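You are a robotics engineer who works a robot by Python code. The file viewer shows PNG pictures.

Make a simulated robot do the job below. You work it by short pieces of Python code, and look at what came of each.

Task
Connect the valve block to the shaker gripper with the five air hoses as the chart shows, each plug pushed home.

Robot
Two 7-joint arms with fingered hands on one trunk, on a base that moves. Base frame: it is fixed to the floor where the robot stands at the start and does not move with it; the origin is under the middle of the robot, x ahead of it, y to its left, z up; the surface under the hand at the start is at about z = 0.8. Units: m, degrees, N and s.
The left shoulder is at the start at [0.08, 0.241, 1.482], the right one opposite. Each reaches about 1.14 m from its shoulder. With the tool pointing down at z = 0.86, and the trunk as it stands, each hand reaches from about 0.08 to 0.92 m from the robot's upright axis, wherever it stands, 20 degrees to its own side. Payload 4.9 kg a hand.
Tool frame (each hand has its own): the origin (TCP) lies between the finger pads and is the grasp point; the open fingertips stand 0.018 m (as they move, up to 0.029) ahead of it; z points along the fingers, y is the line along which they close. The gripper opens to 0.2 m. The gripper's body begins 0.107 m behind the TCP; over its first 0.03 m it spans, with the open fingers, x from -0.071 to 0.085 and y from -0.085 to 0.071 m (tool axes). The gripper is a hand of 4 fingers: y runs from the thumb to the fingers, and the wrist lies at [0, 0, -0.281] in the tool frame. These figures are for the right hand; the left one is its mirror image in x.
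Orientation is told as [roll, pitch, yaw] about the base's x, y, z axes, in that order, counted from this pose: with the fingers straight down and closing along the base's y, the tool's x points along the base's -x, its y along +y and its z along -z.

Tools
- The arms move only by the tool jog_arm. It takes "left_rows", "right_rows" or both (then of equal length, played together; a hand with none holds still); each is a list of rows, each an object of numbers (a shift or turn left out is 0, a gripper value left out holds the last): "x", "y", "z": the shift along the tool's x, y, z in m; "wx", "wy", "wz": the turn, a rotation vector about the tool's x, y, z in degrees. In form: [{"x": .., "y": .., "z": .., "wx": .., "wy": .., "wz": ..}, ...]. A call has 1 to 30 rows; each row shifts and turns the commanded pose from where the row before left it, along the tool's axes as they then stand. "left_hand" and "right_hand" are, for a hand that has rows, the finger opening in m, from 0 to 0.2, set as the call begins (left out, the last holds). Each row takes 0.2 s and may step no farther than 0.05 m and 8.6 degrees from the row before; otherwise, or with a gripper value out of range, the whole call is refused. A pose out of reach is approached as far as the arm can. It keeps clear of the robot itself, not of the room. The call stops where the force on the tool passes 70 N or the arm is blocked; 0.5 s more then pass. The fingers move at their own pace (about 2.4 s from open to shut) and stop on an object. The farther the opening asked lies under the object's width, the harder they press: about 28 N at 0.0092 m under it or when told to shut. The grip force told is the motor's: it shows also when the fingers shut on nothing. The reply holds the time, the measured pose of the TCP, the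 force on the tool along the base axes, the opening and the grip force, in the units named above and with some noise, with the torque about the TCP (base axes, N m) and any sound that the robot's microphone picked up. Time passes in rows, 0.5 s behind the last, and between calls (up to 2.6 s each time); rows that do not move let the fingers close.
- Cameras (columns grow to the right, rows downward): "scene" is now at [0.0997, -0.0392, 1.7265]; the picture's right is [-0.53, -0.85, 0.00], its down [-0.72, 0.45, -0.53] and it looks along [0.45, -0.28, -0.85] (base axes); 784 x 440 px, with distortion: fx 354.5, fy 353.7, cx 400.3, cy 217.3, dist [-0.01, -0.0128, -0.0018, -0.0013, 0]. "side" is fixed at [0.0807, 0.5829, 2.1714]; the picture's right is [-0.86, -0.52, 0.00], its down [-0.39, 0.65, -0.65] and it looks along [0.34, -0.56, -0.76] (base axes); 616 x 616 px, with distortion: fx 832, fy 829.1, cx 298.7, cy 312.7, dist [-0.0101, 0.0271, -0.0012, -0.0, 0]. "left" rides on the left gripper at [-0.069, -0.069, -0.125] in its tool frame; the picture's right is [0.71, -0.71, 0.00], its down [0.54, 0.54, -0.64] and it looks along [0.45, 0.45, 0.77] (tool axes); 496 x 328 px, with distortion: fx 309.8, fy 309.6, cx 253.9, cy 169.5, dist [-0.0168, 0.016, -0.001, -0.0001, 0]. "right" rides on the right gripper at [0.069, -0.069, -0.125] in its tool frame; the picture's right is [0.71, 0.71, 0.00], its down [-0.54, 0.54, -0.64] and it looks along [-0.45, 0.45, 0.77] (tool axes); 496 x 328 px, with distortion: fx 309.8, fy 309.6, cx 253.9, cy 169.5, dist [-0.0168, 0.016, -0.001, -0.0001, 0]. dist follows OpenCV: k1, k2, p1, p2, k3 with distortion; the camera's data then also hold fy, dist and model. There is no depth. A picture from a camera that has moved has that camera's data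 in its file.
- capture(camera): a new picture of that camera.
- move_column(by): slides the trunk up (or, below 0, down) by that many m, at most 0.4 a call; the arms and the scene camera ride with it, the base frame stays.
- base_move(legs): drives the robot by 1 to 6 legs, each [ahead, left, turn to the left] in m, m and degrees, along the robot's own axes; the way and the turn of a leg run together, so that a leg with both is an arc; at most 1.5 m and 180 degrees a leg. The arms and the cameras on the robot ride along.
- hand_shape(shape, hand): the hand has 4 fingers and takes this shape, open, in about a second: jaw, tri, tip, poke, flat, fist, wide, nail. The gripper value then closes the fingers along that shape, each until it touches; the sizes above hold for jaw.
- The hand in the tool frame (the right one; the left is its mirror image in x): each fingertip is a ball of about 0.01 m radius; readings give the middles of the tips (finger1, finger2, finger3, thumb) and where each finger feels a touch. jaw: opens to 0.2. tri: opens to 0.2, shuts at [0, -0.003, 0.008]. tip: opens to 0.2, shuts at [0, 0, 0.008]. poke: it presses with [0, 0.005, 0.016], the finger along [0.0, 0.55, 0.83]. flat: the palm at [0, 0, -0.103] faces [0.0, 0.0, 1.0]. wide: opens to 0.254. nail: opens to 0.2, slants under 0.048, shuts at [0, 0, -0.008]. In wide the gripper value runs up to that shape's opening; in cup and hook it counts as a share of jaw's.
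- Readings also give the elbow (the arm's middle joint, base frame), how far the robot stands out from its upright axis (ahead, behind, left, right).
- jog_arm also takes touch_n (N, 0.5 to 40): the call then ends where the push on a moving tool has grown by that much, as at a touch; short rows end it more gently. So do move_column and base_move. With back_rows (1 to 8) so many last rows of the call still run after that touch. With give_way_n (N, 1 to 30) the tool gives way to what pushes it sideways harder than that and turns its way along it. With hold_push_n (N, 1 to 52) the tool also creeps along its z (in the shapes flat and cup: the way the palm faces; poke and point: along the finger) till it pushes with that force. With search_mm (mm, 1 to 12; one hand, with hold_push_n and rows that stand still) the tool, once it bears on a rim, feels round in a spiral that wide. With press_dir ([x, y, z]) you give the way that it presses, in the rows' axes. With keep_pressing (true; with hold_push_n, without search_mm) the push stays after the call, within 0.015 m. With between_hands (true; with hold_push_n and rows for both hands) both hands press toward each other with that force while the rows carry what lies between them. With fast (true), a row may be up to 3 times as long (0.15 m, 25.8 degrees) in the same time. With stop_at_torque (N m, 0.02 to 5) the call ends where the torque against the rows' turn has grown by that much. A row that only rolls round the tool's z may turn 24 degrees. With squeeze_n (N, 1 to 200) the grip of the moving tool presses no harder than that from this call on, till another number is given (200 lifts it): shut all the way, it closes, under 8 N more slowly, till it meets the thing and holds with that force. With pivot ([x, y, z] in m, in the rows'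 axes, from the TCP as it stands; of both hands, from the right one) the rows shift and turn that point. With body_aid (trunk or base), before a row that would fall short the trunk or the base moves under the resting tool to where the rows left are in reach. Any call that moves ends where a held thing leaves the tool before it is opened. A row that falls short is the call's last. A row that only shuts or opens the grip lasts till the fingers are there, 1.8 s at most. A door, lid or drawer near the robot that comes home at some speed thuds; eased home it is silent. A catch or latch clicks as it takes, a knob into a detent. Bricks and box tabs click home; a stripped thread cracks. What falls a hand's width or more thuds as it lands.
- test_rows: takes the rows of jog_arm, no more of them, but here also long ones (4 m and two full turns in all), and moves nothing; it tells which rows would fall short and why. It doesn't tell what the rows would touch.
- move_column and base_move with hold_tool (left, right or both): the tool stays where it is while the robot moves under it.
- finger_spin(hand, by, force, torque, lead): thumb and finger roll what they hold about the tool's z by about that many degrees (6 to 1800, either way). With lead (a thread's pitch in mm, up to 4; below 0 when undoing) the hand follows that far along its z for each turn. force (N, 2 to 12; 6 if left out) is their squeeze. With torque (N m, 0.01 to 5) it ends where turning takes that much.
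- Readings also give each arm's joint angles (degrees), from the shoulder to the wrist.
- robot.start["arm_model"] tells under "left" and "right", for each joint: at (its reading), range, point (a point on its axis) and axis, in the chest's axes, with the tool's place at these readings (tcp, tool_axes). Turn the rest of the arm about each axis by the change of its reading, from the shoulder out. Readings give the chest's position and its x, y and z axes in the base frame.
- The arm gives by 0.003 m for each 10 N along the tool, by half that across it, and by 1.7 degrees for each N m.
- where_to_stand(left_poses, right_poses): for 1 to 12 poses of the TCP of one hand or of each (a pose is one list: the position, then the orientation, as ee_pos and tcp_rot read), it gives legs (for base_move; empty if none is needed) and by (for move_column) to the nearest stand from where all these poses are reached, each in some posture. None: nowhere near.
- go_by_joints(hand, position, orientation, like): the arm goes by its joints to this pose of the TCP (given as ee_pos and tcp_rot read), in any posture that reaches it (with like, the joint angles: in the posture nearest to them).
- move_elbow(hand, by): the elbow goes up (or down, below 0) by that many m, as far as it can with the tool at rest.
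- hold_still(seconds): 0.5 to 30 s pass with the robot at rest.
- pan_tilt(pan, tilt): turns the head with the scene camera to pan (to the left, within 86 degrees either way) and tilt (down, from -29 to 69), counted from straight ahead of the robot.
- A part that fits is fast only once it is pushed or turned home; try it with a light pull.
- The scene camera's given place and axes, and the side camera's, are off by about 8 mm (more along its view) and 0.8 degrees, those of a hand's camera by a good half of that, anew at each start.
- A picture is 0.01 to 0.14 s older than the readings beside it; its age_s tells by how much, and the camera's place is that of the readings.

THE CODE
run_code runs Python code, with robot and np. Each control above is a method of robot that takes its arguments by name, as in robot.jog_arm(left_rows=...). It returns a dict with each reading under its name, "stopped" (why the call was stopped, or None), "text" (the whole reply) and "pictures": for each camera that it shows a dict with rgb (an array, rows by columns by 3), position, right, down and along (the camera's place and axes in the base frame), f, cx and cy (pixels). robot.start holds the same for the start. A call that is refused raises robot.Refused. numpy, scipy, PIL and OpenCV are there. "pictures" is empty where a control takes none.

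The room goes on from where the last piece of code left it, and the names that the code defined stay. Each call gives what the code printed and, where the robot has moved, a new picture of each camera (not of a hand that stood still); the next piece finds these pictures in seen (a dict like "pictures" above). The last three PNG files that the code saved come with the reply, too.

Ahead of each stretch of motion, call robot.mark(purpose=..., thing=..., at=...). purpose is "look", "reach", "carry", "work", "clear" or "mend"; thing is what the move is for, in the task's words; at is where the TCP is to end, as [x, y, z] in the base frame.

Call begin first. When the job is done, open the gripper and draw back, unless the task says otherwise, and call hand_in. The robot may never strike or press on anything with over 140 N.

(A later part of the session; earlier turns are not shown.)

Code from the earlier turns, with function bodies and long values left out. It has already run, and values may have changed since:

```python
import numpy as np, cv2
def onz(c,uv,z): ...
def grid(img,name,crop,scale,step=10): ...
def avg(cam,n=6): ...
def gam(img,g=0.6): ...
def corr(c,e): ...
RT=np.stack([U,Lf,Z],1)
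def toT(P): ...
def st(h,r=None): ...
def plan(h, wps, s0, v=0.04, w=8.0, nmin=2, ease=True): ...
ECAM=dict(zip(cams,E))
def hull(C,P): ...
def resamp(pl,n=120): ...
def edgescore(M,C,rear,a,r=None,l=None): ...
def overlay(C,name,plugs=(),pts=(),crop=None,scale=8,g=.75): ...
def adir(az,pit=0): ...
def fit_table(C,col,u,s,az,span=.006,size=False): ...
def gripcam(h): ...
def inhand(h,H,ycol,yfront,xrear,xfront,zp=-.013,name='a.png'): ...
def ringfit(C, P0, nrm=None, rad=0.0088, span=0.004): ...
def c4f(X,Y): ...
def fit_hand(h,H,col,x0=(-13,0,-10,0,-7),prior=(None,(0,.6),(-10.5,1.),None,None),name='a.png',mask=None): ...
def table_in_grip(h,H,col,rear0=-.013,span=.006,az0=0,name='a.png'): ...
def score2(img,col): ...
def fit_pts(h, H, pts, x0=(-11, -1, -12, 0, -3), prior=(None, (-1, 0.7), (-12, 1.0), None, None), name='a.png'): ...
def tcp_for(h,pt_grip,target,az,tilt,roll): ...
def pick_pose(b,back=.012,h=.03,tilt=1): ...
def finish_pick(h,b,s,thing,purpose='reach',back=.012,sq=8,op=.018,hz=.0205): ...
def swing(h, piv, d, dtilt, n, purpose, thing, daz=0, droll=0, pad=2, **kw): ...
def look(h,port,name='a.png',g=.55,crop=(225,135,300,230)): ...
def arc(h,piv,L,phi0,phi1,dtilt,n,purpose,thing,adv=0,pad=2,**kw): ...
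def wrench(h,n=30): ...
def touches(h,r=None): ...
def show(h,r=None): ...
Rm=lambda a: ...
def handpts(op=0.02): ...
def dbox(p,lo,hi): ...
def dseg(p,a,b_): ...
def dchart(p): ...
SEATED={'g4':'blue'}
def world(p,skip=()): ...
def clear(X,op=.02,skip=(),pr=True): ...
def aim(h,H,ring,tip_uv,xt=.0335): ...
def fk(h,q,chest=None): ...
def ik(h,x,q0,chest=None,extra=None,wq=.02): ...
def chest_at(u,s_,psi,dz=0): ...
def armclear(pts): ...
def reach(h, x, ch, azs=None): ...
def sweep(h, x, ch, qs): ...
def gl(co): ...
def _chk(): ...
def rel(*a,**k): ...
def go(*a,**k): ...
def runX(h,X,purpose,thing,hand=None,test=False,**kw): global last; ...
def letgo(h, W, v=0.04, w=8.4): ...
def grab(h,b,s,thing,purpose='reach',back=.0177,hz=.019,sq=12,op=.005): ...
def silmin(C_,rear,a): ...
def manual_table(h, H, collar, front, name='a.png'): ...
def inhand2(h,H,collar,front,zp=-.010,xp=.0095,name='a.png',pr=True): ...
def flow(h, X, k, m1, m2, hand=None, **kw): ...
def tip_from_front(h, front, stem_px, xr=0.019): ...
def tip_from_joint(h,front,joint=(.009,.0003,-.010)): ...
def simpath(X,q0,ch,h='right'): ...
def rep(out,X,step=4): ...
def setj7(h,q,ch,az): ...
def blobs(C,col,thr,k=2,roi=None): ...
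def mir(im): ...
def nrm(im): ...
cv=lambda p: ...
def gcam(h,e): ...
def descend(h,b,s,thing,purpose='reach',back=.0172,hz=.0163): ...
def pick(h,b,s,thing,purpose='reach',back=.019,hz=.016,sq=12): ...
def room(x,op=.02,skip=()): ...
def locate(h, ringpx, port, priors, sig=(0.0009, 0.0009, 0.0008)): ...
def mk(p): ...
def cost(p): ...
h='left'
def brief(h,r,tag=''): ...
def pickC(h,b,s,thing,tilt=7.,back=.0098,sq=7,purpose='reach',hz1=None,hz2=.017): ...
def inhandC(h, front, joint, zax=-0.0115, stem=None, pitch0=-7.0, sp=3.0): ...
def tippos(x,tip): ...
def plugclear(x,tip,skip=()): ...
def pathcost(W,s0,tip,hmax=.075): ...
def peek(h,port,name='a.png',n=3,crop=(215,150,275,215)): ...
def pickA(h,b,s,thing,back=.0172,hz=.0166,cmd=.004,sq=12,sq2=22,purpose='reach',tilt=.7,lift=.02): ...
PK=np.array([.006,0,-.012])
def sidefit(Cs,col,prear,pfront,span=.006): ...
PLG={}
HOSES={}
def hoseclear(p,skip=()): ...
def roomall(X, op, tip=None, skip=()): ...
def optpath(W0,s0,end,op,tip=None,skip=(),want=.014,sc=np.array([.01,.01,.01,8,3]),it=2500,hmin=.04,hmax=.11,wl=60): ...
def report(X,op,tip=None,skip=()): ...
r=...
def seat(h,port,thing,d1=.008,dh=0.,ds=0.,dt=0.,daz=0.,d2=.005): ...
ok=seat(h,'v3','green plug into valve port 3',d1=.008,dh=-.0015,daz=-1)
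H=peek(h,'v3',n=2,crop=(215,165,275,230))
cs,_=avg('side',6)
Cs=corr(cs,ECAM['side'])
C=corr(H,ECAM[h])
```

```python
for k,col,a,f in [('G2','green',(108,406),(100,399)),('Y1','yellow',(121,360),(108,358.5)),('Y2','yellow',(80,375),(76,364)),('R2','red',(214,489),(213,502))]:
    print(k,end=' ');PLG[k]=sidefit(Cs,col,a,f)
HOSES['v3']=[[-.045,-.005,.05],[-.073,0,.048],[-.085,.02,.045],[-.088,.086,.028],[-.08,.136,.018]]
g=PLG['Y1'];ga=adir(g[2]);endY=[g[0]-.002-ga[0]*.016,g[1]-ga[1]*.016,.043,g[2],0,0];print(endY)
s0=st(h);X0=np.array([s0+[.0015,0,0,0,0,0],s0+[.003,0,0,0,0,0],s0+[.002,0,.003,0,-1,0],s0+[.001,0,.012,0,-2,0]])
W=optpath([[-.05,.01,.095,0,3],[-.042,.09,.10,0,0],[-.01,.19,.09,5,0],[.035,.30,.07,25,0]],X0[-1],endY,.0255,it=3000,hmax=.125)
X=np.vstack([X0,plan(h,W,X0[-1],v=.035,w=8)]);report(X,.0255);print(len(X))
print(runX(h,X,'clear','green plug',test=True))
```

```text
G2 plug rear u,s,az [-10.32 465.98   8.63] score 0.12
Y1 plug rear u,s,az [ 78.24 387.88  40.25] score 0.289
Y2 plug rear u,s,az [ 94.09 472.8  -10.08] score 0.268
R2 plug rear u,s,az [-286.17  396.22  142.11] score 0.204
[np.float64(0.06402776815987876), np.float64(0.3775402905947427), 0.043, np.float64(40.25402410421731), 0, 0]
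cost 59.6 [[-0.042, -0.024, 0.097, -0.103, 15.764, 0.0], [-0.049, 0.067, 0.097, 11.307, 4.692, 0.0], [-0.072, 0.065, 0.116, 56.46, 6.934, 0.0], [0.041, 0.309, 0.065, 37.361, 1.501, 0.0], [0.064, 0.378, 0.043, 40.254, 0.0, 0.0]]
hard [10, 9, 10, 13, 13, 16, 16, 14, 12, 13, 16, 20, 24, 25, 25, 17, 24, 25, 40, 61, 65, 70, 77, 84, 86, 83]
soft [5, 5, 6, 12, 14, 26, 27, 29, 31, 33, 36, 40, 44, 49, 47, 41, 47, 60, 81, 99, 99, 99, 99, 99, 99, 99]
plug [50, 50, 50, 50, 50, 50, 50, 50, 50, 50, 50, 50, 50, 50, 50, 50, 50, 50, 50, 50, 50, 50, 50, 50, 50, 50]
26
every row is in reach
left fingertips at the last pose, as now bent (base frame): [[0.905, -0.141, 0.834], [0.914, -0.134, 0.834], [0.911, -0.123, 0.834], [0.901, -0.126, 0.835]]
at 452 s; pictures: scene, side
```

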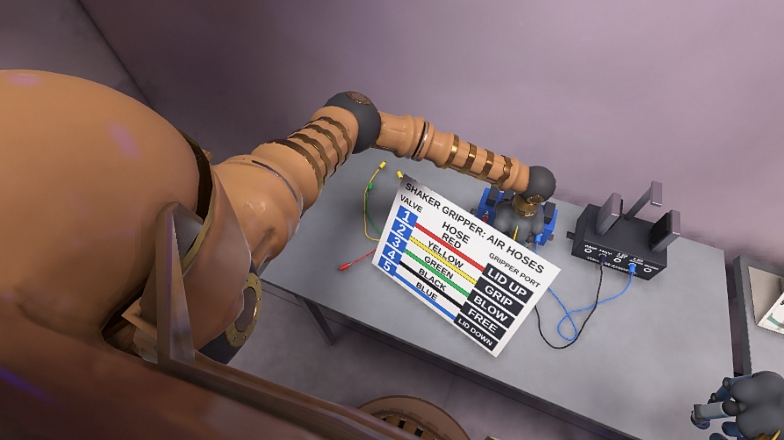

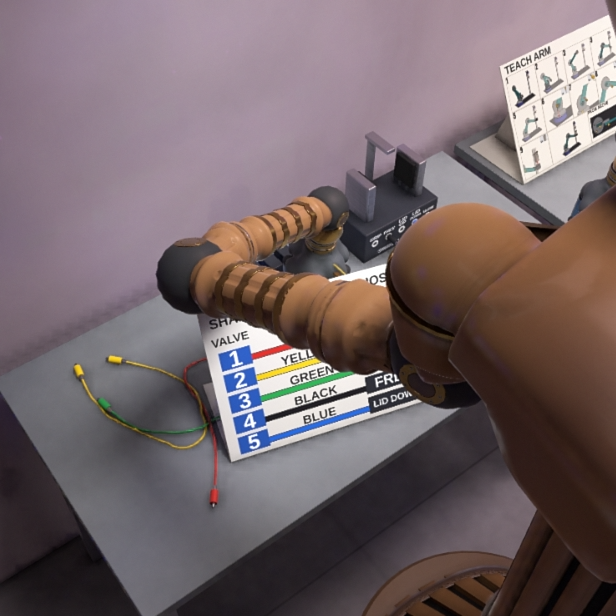

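```python
for W in ([[-.047,.002,.105,1,5,0],[-.034,.035,.145,3,2,0],[-.005,.12,.155,10,0,0],[.035,.26,.105,26,0,0],endY],
          [[-.046,.004,.105,1,5,0],[-.030,.045,.148,3,0,0],[.0,.13,.155,11,0,0],[.036,.26,.105,26,0,0],endY]):
    X=np.vstack([X0,plan(h,W,X0[-1],v=.04,w=8)]);report(X,.0255);print(len(X))
```

```text
hard [10, 9, 10, 13, 16, 13, 16, 19, 16, 34, 35, 39, 47, 57, 69, 80, 85, 83]
soft [5, 5, 6, 12, 24, 48, 76, 81, 84, 93, 99, 99, 99, 99, 99, 99, 99, 99]
plug [50, 50, 50, 50, 50, 50, 50, 50, 50, 50, 50, 50, 50, 50, 50, 50, 50, 50]
18
hard [10, 9, 10, 13, 16, 14, 21, 18, 15, 37, 38, 40, 47, 57, 69, 81, 85, 83]
soft [5, 5, 6, 12, 24, 47, 75, 81, 84, 95, 99, 99, 99, 99, 99, 99, 99, 99]
plug [50, 50, 50, 50, 50, 50, 50, 50, 50, 50, 50, 50, 50, 50, 50, 50, 50, 50]
18
at 452 s; pictures: none, as the robot has not moved
```

```python
X0=np.array([s0+[-.0012,0,0,0,0,0],s0+[0,0,0,0,0,0],s0+[-.0005,0,.003,0,-1,0],s0+[0,0,.012,0,-2,0]])
X=np.vstack([X0,plan(h,W,X0[-1],v=.04,w=8)]);X[:,0]+=.0035
r=runX(h,X,'clear','green plug, then on to the yellow plug',hand=.0255);brief(h,r)
Hl,_=avg('left',4)
b,c,s=table_in_grip(h,Hl,'yellow',rear0=.016,span=.008)
```

```text
left T [ 0.0636  0.377   0.0396 40.4011 -0.3536  0.3536] F(T) [0.4 0.5 0.5]  M [-0.01 -0.04 -0.03] open 0.0265 grip 0.0
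  j [47.1, 66.6, -103.4, 55.9, 77.0, -66.8, 18.7] elbow [-0.299  0.492  0.494] stopped None t 456.5 
  tips [[-16.5, -16.1, -8.0], [16.4, -16.0, -8.3], [15.5, 15.9, -8.3], [-16.3, 16.5, -7.6]]
  touch [None, None, None, None]
 456.5 u63.6 s377.0 h39.6 az40 ti-0 F [0.4 0.5 0.5] op 0.0265 g 0.0 [[-17, -16, -8], [16, -16, -8], [15, 16, -8], [-16, 16, -8]] [None, None, None, None]  
plug rear u,s,az [ 75.02 386.26  41.3 ] score 0.208
tool [ 0.063   0.3769  0.0406 40.3776 -0.425   0.3429] centre in grip frame [ 28.4  -0.6 -31.4] yaw 0.9
at 457 s; pictures: scene, left, side, a.png
```

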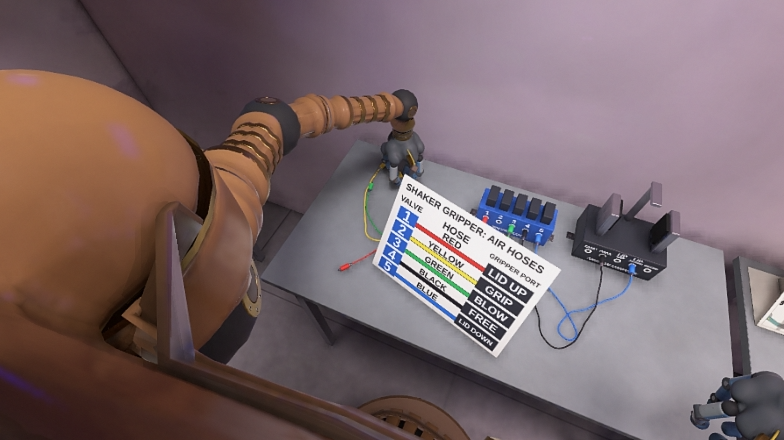

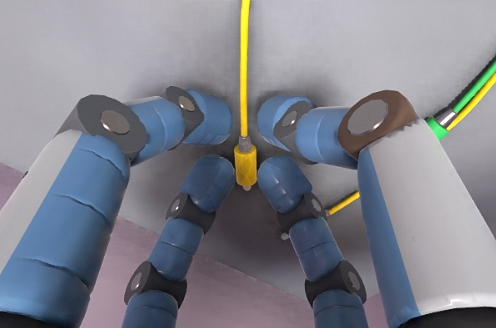

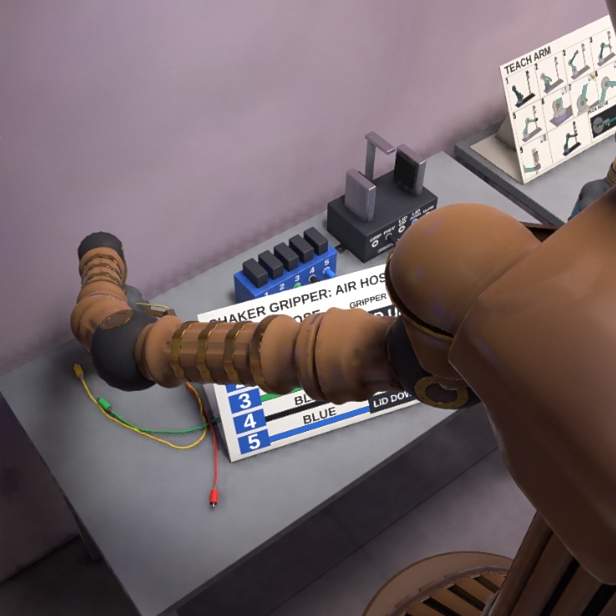

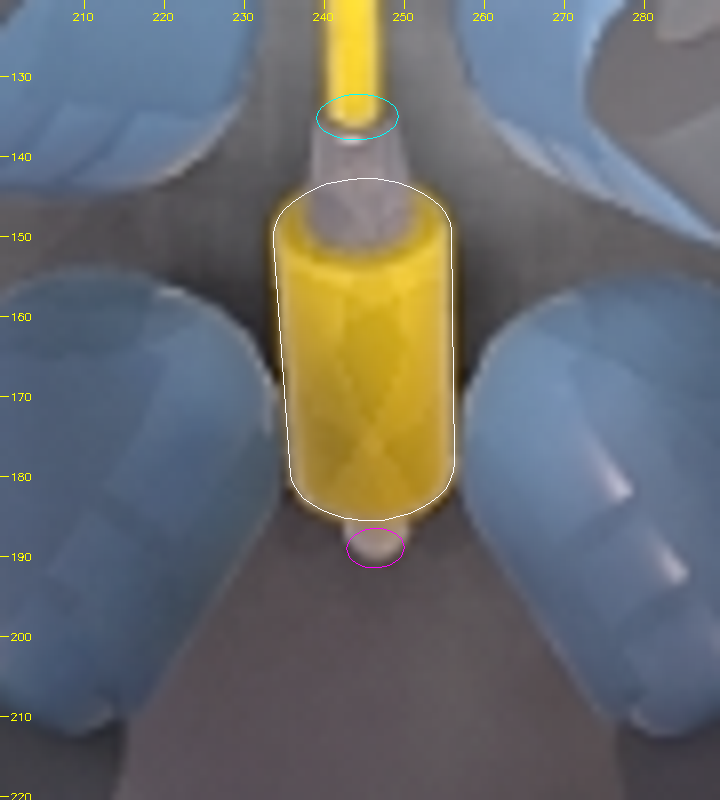

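```python
def pickA(h,b,s,thing,back=.0172,hz=.0166,cmd=.004,sq=12,sq2=22,purpose='reach',tilt=.7,lift=.02):
    t=np.array([b[0],b[1],0])-adir(b[2])*back;d=np.r_[t[:2]-s[:2],hz-s[2]];da=(b[2]-s[3]+180)%360-180
    n=max(3,int(np.ceil(abs(d[2])/.008)));w=np.array([.6,.4]+[0]*(n-2));v=np.r_[np.ones(n-1),.6];v=v/v.sum()
    r=rel(h,[[d[0]*k,d[1]*k,d[2]*j,da*k,(tilt-s[4])*k,-s[5]*k] for k,j in zip(w,v)],purpose,thing,quiet=True);brief(h,r,'down')
    Fz=r[h+'_force'][2]
    if r['stopped'] or Fz>25: return None
    if Fz<5.5: r=rel(h,[[0,0,-(9-Fz)/3300]],purpose,thing,quiet=True);brief(h,r,'press')
    r=rel(h,[[0,0,0]]*2,purpose,thing,hand=cmd,squeeze_n=sq,quiet=True);brief(h,r,'pinch')
    if r[h+'_gripper_force']<2: return False
    r=rel(h,[[0,0,0]]*2,purpose,thing,hand=0.,squeeze_n=sq2,quiet=True);brief(h,r,'shut')
    if r[h+'_opening']<.003: return False
    for k in range(3):
        left=.018+lift-st(h)[2]
        if left<.004: break
        stp=[];z=0
        for e in (.002,.003,.005,.006,.006,.006):
            e=min(e,left-z)
            if e>1e-4: stp.append([0,0,e]);z+=e
        r=rel(h,stp,'carry',thing,quiet=True);brief(h,r,'lift')
        if r[h+'_opening']<.003: return False
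        if not r['stopped']: break
    return True
ok=pickA(h,b,s,'yellow plug');print(ok)
Hl2,_=avg('left',2)
grid(Hl2['rgb'],'b.png',(205,110,290,240),8)
```

```text
down 457.5 u64.5 s375.7 h19.0 az41 ti0 F [-1.   0.9  6.5] op 0.0266 g 0.0 [[-16, -15, -8], [16, -16, -8], [15, 16, -8], [-16, 16, -8]] [[-17, -11, -18], None, [11, 20, -18], [-18, 16, -18]]  
pinch 458.4 u65.0 s374.2 h19.8 az41 ti1 F [1.3 1.9 7.6] op 0.0094 g 6.7 [[-9, -10, -9], [10, -11, -8], [9, 11, -8], [-10, 10, -8]] [None, [11, -6, -16], [9, 10, -17], None]  
shut 459.5 u65.2 s375.1 h18.5 az41 ti1 F [-0.1 -0.1  2.3] op 0.0078 g 13.8 [[-7, -6, -5], [6, -7, -7], [5, 9, -6], [-7, 7, -6]] [None, None, None, None]  stopped in row 1 (left hand): the held thing left the tool; the commanded pose is now the measured one
lift 461.4 u64.9 s375.0 h38.9 az41 ti1 F [ 0.  -0.5  0.3] op 0.0001 g 22.1 [[-7, -7, -11], [8, -6, -10], [7, 7, -11], [-8, 8, -10]] [None, None, None, None]  
False
at 463 s; pictures: scene, left, side, b.png
```

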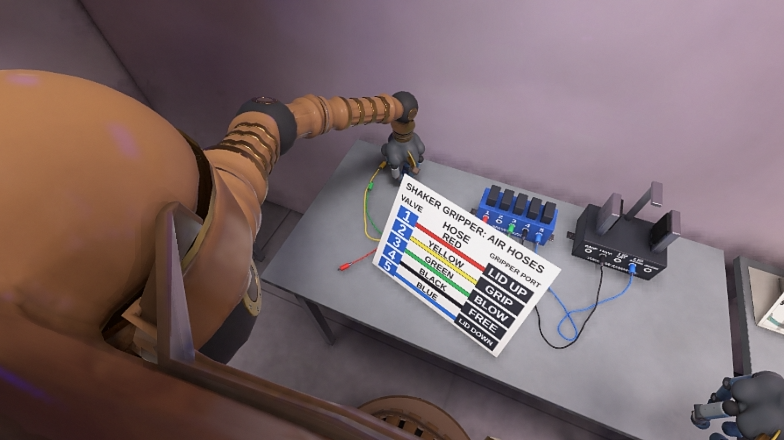

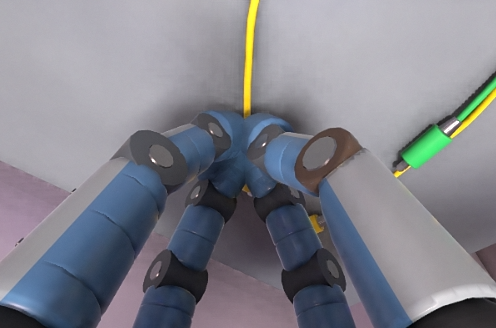

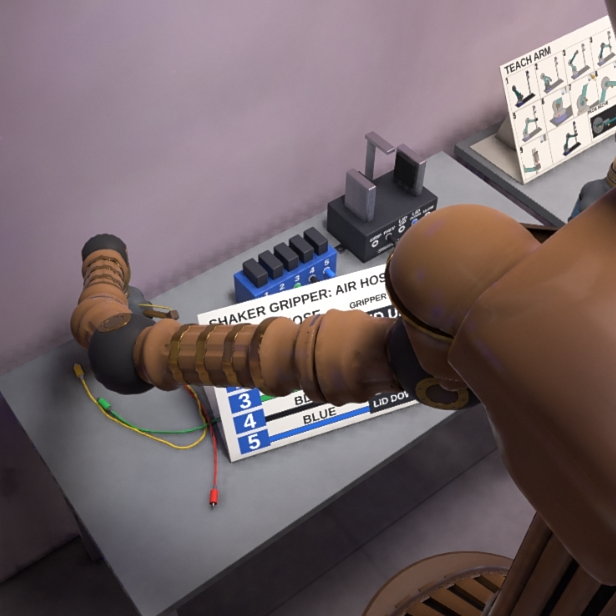

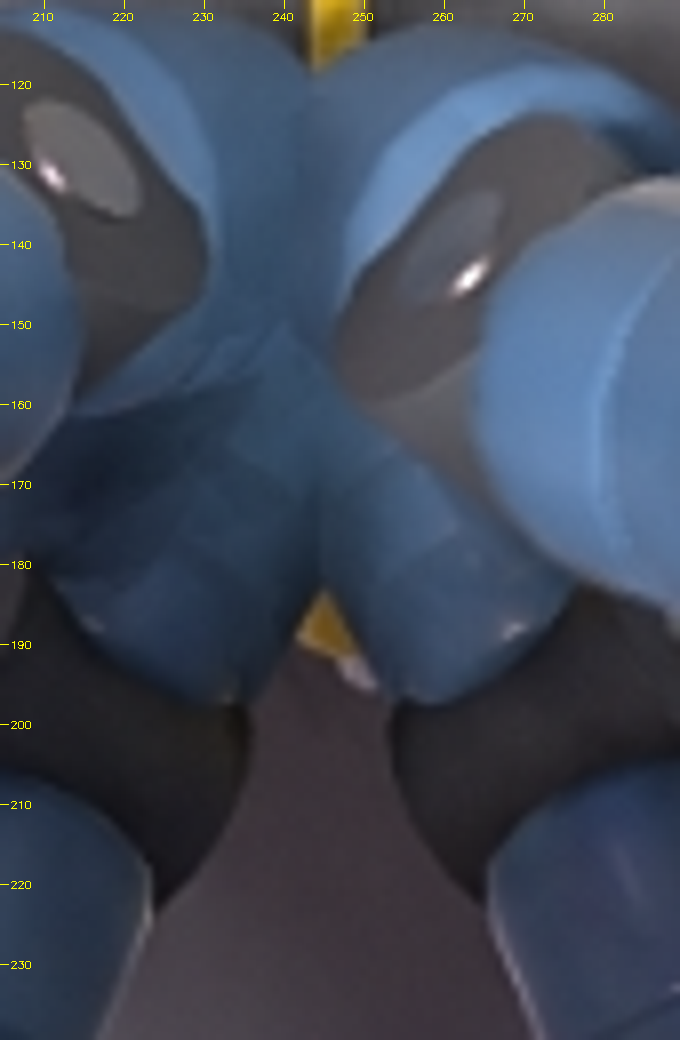

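```python
def pickA(h,b,s,thing,back=.0172,hz=.0162,cmd=.004,sq=12,sq2=22,purpose='reach',tilt=.7,lift=.02):
    t=np.array([b[0],b[1],0])-adir(b[2])*back;d=np.r_[t[:2]-s[:2],hz-s[2]];da=(b[2]-s[3]+180)%360-180
    n=max(3,int(np.ceil(abs(d[2])/.008)));w=np.array([.6,.4]+[0]*(n-2));v=np.r_[np.ones(n-1),.6];v=v/v.sum()
    r=rel(h,[[d[0]*k,d[1]*k,d[2]*j,da*k,(tilt-s[4])*k,-s[5]*k] for k,j in zip(w,v)],purpose,thing,quiet=True);brief(h,r,'down')
    Fz=r[h+'_force'][2]
    if r['stopped'] or Fz>25: return None
    if Fz<7: r=rel(h,[[0,0,-(11-Fz)/3300]],purpose,thing,quiet=True);brief(h,r,'press')
    r=rel(h,[[0,0,0]]*2,purpose,thing,hand=cmd,squeeze_n=sq,quiet=True);brief(h,r,'pinch')
    if r[h+'_gripper_force']<2: return False
    r=rel(h,[[0,0,-.003 if r['stopped'] else 0],[0,0,0]],purpose,thing,hand=0.,squeeze_n=sq2,quiet=True);brief(h,r,'shut')
    for k in range(2):
        if r[h+'_opening']<.003: return False
        if not r['stopped']: break
        r=rel(h,[[0,0,-.0028],[0,0,0]],purpose,thing,quiet=True);brief(h,r,'shut')
    if r[h+'_opening']<.003: return False
    for k in range(3):
        left=.018+lift-st(h)[2]
        if left<.004: break
        stp=[];z=0
        for e in (.002,.003,.005,.006,.006,.006):
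            e=min(e,left-z)
            if e>1e-4: stp.append([0,0,e]);z+=e
        r=rel(h,stp,'carry',thing,quiet=True);brief(h,r,'lift')
        if r[h+'_opening']<.003: return False
        if not r['stopped']: break
    return True
a=adir(st(h)[3])
r=rel(h,[[a[0]*.002,a[1]*.002,.001],[a[0]*.002,a[1]*.002,.001]],'mend','yellow plug',hand=.0255,quiet=True);brief(h,r)
Hl,_=avg('left',4)
b,c,s=table_in_grip(h,Hl,'yellow',rear0=.016,span=.008,az0=6)
```

```text
464.9 u67.0 s377.4 h39.8 az41 ti1 F [0.  0.4 0. ] op 0.0237 g 0.0 [[-16, -16, -8], [15, -16, -8], [16, 15, -8], [-16, 16, -9]] [None, None, None, None]  
plug rear u,s,az [ 76.56 388.87  43.79] score 0.136
tool [ 0.0659  0.3771  0.0389 41.3048  0.6567 -0.3026] centre in grip frame [ 28.4   2.6 -30.2] yaw 2.5
at 465 s; pictures: scene, left, side, a.png
```

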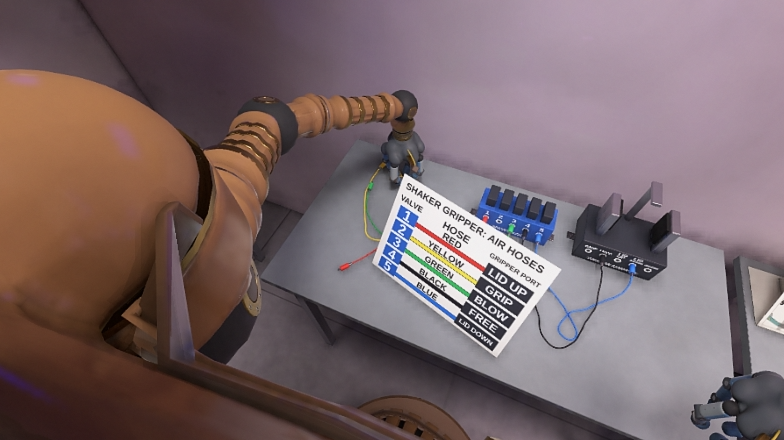

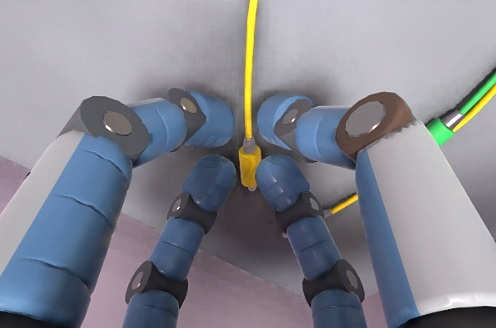

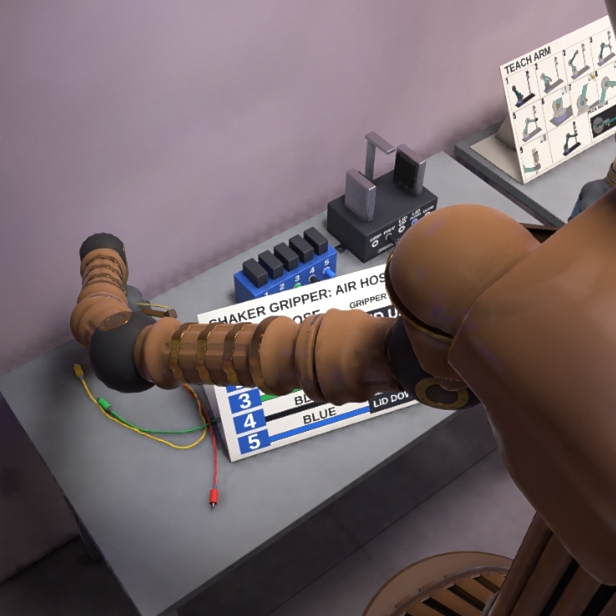

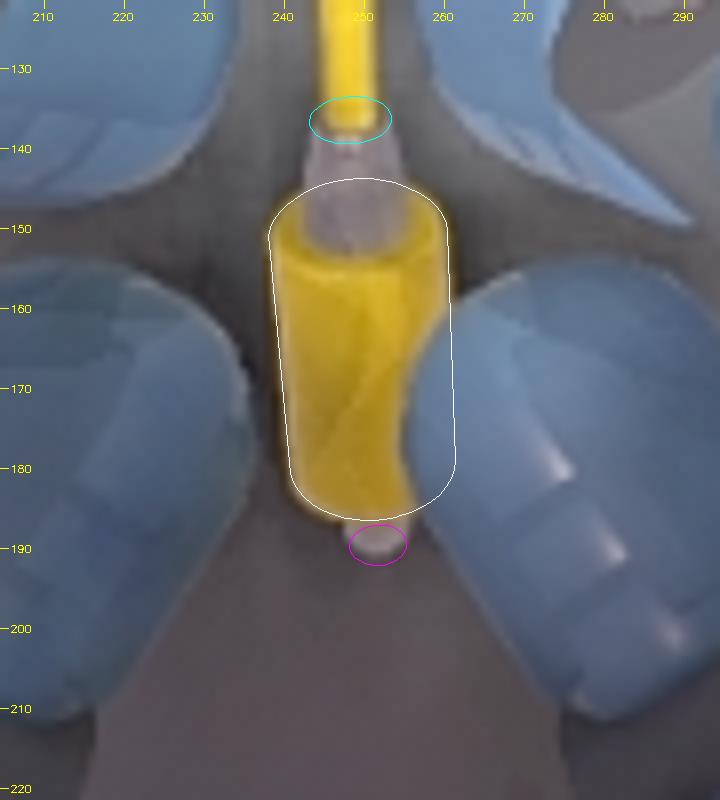

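```python
b=(b[0]-.0018,b[1],b[2])
ok=pickA(h,b,s,'yellow plug',purpose='mend');print(ok)
Hl2,_=avg('left',2)
grid(Hl2['rgb'],'b.png',(205,110,290,240),8)
```

```text
down 465.9 u64.4 s377.1 h19.3 az44 ti1 F [-0.4 -0.4  6.6] op 0.0264 g 0.2 [[-16, -16, -8], [16, -16, -8], [16, 15, -8], [-15, 15, -8]] [[-16, -12, -20], None, [10, 18, -19], [-19, 15, -18]]  
press 466.3 u64.4 s377.1 h19.1 az44 ti1 F [-2.6 -1.1  9.9] op 0.0263 g 0.2 [[-16, -16, -8], [16, -16, -8], [16, 15, -8], [-15, 15, -8]] [[-16, -11, -19], None, [10, 18, -19], [-17, 15, -19]]  
pinch 467.3 u65.4 s377.3 h19.5 az44 ti1 F [1.4 1.2 6.9] op 0.0083 g 9.6 [[-10, -10, -8], [9, -11, -8], [10, 12, -8], [-9, 10, -7]] [[-13, -6, -20], [10, -8, -17], [8, 9, -17], None]  
shut 468.6 u64.6 s376.1 h17.1 az44 ti1 F [-0.4 -1.4  6.1] op 0.0078 g 17.7 [[-7, -5, -4], [6, -7, -6], [6, 7, -6], [-6, 7, -6]] [None, None, None, None]  
lift 469.8 u63.6 s377.8 h21.7 az44 ti1 F [0.1 0.2 0.9] op 0.0 g 0.0 [[-8, -8, -8], [8, -6, -9], [9, 9, -9], [-7, 8, -9]] [None, None, None, None]  stopped in row 4 (left hand): the held thing left the tool; the commanded pose is now the measured one
False
at 470 s; pictures: scene, left, side, b.png
```

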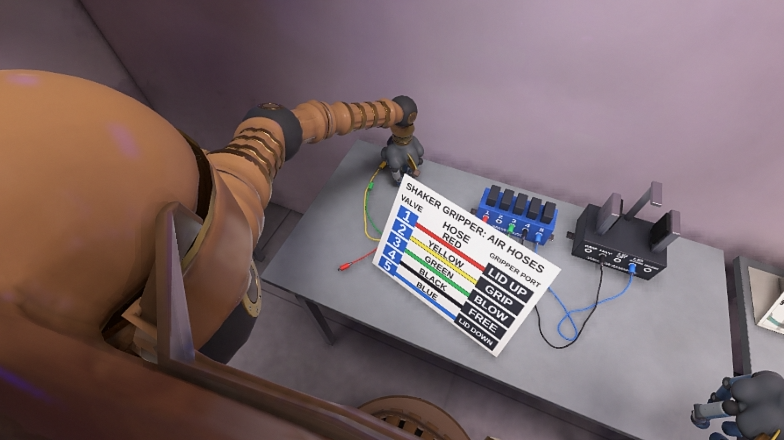

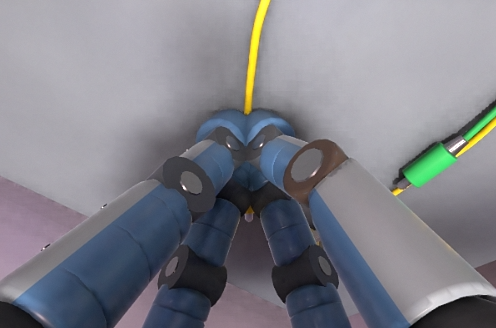

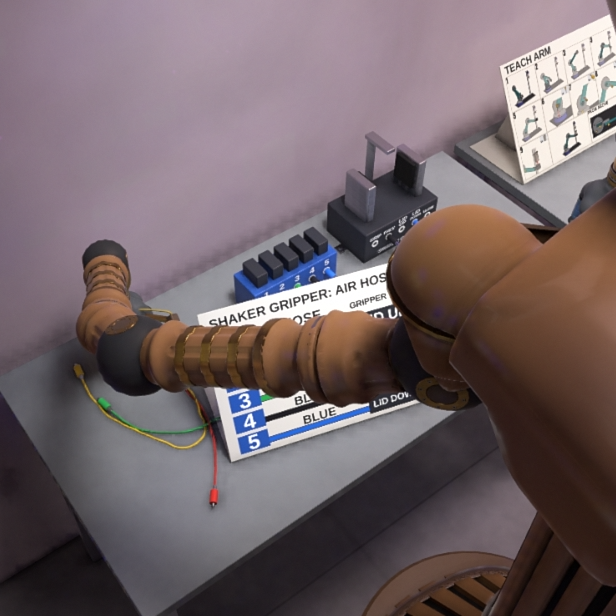

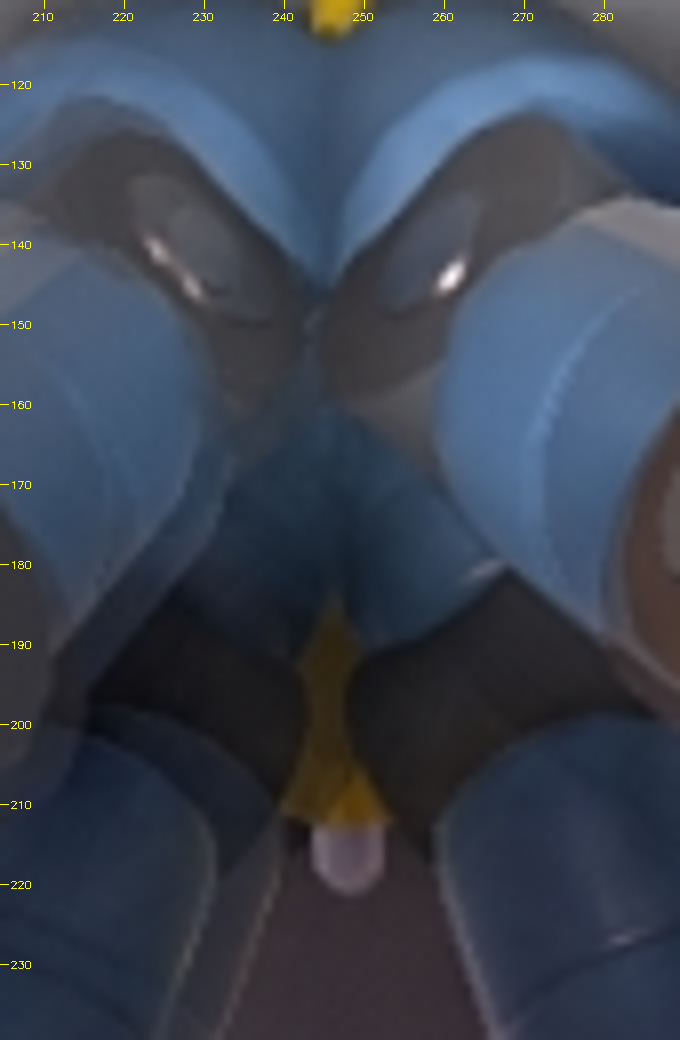

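```python
a=adir(st(h)[3])
r=rel(h,[[0,0,.005],[a[0]*.002,a[1]*.002,.008],[a[0]*.002,a[1]*.002,.005]],'mend','yellow plug',hand=.0255,quiet=True);brief(h,r)
Hl,_=avg('left',5)
b,c,s=table_in_grip(h,Hl,'yellow',rear0=.016,span=.008,az0=2)
```

```text
471.6 u65.7 s380.5 h37.8 az44 ti1 F [1.  0.3 0.3] op 0.0255 g 0.1 [[-16, -16, -9], [15, -16, -8], [16, 17, -8], [-16, 16, -8]] [None, None, None, None]  
plug rear u,s,az [ 79.69 391.12  43.54] score 0.179
tool [ 0.0654  0.38    0.0397 43.9162  0.6579 -0.1757] centre in grip frame [ 30.7  -1.9 -31.1] yaw -0.4
at 472 s; pictures: scene, left, side, a.png
```

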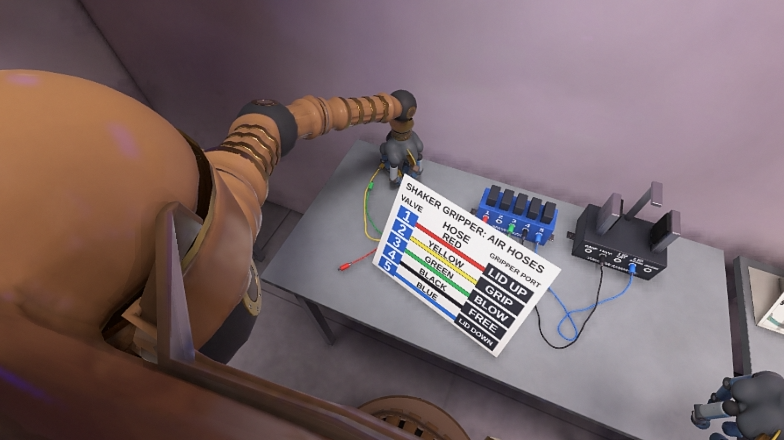

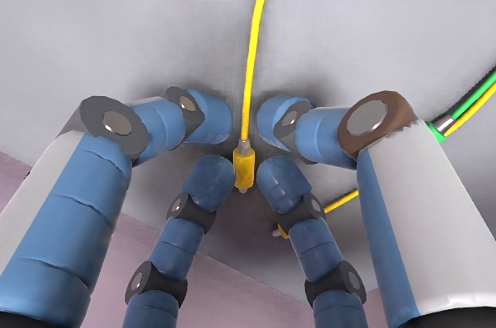

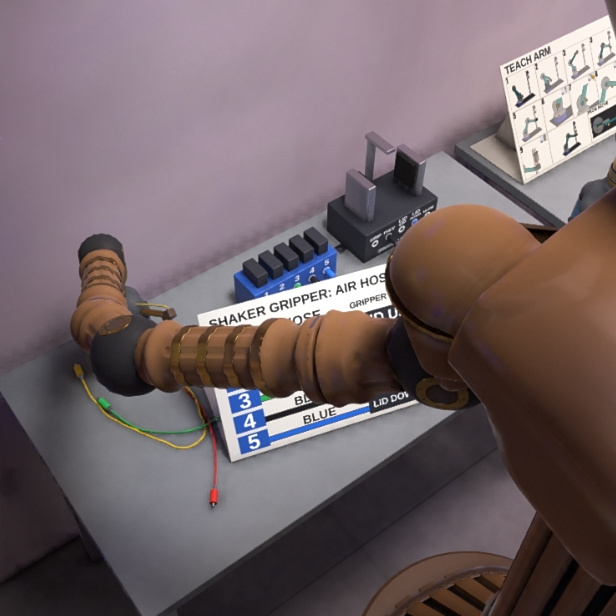

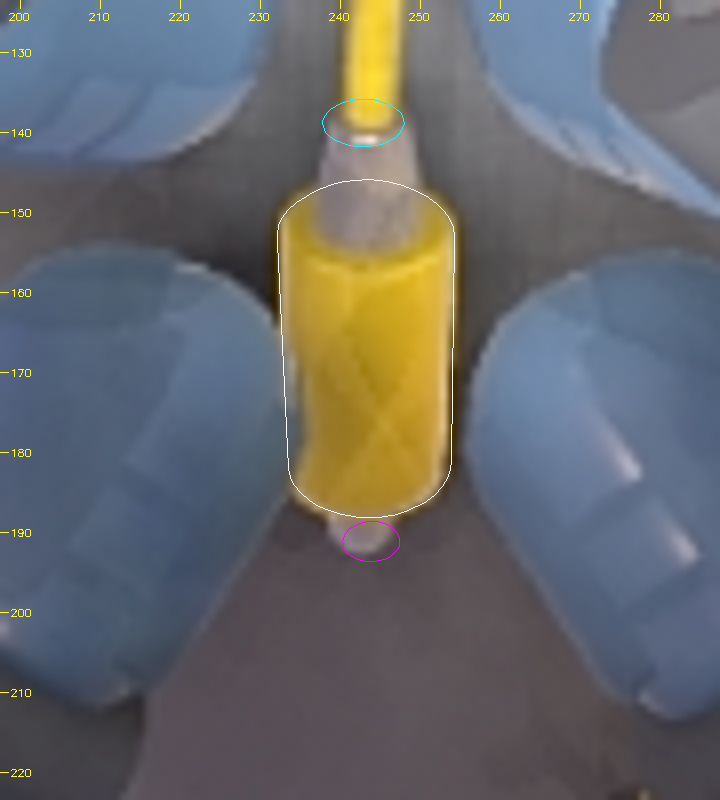

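```python
b=(b[0]-.0015,b[1]-.0003,b[2]-.7)
ok=pickA(h,b,s,'yellow plug',purpose='mend',tilt=4,back=.018,hz=.0152);print(ok)
Hl2,_=avg('left',2)
grid(Hl2['rgb'],'b.png',(205,110,290,240),8)
```

```text
down 472.9 u66.5 s377.3 h20.5 az43 ti4 F [-3.  -0.4 12.4] op 0.0263 g 0.0 [[-16, -15, -8], [15, -16, -8], [16, 16, -9], [-15, 15, -7]] [[-18, -9, -19], None, None, [-20, 11, -19]]  
pinch 473.8 u66.9 s376.1 h19.9 az43 ti4 F [-2.3 -1.   8.1] op 0.0098 g 5.0 [[-9, -9, -7], [10, -11, -8], [10, 9, -8], [-9, 9, -6]] [[-11, -4, -18], [10, -4, -12], [7, 8, -15], [-12, 6, -18]]  
shut 475.3 u67.8 s378.7 h21.3 az43 ti4 F [-1.1 -1.1 12.1] op 0.0 g 0.1 [[-7, -8, -9], [8, -8, -11], [7, 7, -11], [-9, 7, -10]] [None, None, None, None]  stopped in row 2 (left hand): the held thing left the tool; the commanded pose is now the measured one
False
at 476 s; pictures: scene, left, side, b.png
```

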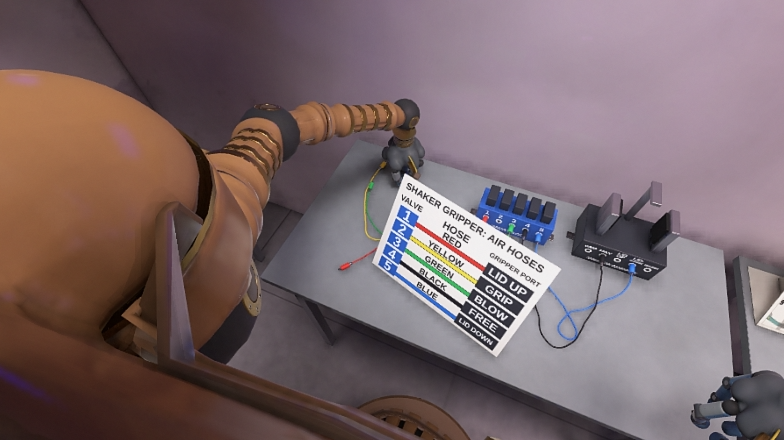

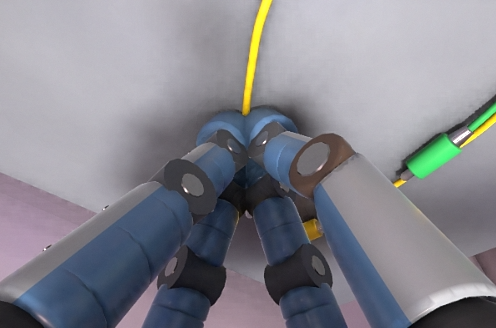

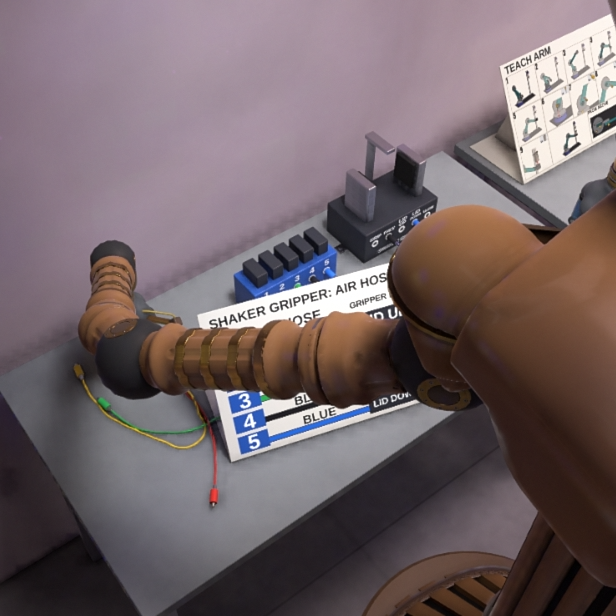

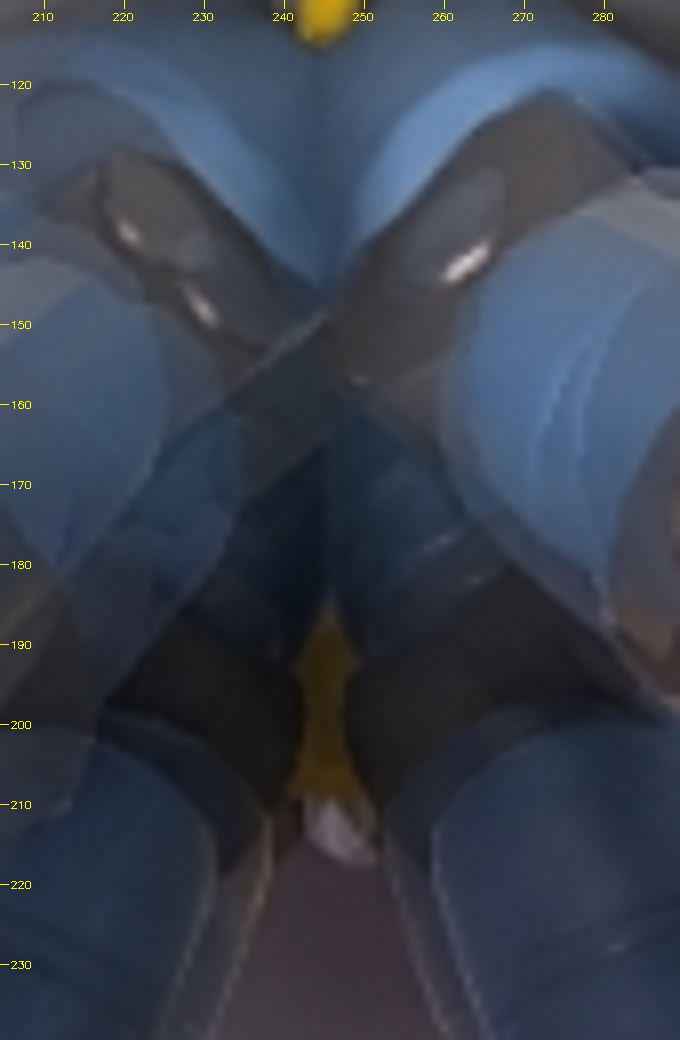

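```python
a=adir(st(h)[3])
r=rel(h,[[0,0,.003,0,-.7],[a[0]*.002,a[1]*.002,.003,0,-.8],[a[0]*.002,a[1]*.002,.001]],'mend','yellow plug',hand=.027,quiet=True);brief(h,r)
Hl,_=avg('left',6)
b,c,s=table_in_grip(h,Hl,'yellow',rear0=.018,span=.008,az0=0)
print('rear ahead',(np.array(b[:2])-s[:2])@adir(s[3])[:2]*1e3)
```

```text
476.9 u69.4 s381.1 h24.6 az43 ti3 F [-0.3  0.8 -0.1] op 0.0261 g 0.1 [[-16, -17, -8], [16, -16, -8], [17, 17, -8], [-17, 17, -8]] [None, None, None, None]  
plug rear u,s,az [ 84.36 395.76  39.51] score 0.163
tool [ 0.0692  0.3817  0.0259 42.5592  2.6503  0.0781] centre in grip frame [ 32.8  -0.6 -18.5] yaw -3.0
rear ahead 20.6649760578079
at 477 s; pictures: scene, left, side, a.png
```

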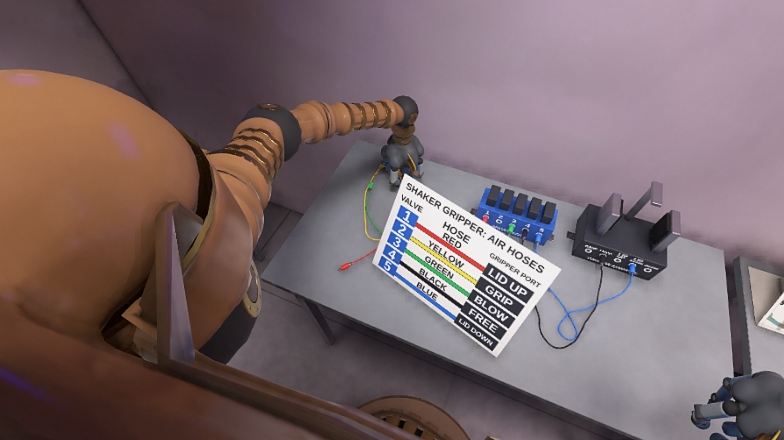

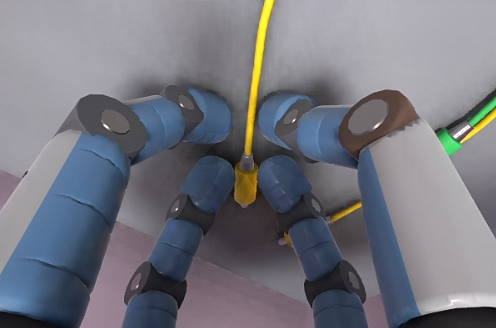

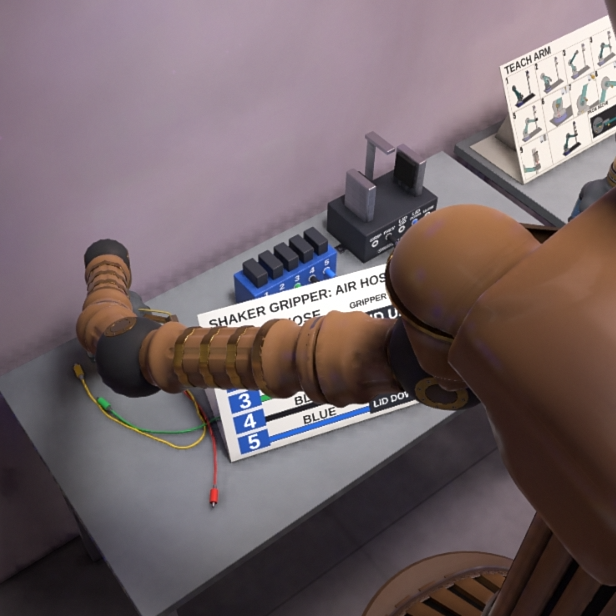

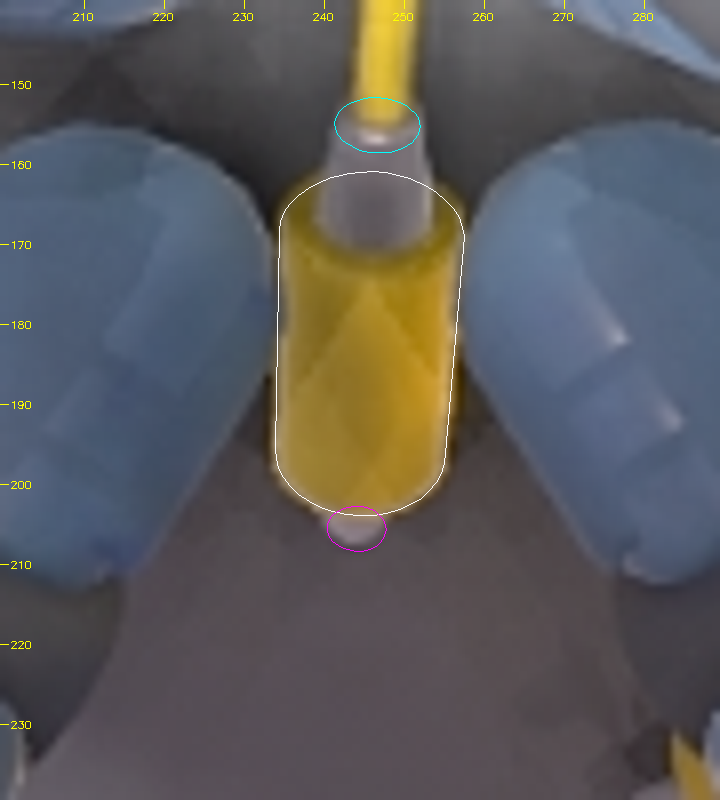

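```python
def downA(h,b,s,thing,col,back=.0163,hz=.0155,tilt=2.6,purpose='reach',du=-.0007):
    t=np.array([b[0]+du,b[1],0])-adir(b[2])*back;d=np.r_[t[:2]-s[:2],hz-s[2]];da=(b[2]-s[3]+180)%360-180
    n=max(2,int(np.ceil(abs(d[2])/.008)));w=np.array([1.]+[0]*(n-1)) if n==2 else np.array([.6,.4]+[0]*(n-2));v=np.r_[.35,.65] if n==2 else np.r_[np.ones(n-1),.6];v=v/v.sum()
    r=rel(h,[[d[0]*k,d[1]*k,d[2]*j,da*k,(tilt-s[4])*k,-s[5]*k] for k,j in zip(w,v)],purpose,thing,quiet=True);brief(h,r,'down')
    Hl,_=avg(h,4);b2,c2,s2=table_in_grip(h,Hl,col,rear0=back,span=.003)
    e=np.array(b2[:2])-s2[:2];print('rear ahead %.1f left %.1f'%(e@adir(s2[3])[:2]*1e3,e@adir(s2[3]+90)[:2]*1e3));return r,b2,s2
r,b2,s2=downA(h,b,s,'yellow plug','yellow',purpose='mend')
```

```text
down 477.8 u71.2 s384.4 h20.0 az39 ti2 F [-3.1  0.5 12.3] op 0.0273 g 0.0 [[-16, -17, -8], [16, -16, -8], [17, 17, -8], [-16, 16, -8]] [[-19, -11, -19], None, None, [-21, 13, -19]]  
plug rear u,s,az [ 81.88 393.7   39.59] score 0.159
tool [ 0.07    0.3842  0.0192 39.3616  2.3452  0.3112] centre in grip frame [ 27.8  -0.2 -11.3] yaw 0.2
rear ahead 15.2 left -0.2
at 478 s; pictures: scene, left, side, a.png
```

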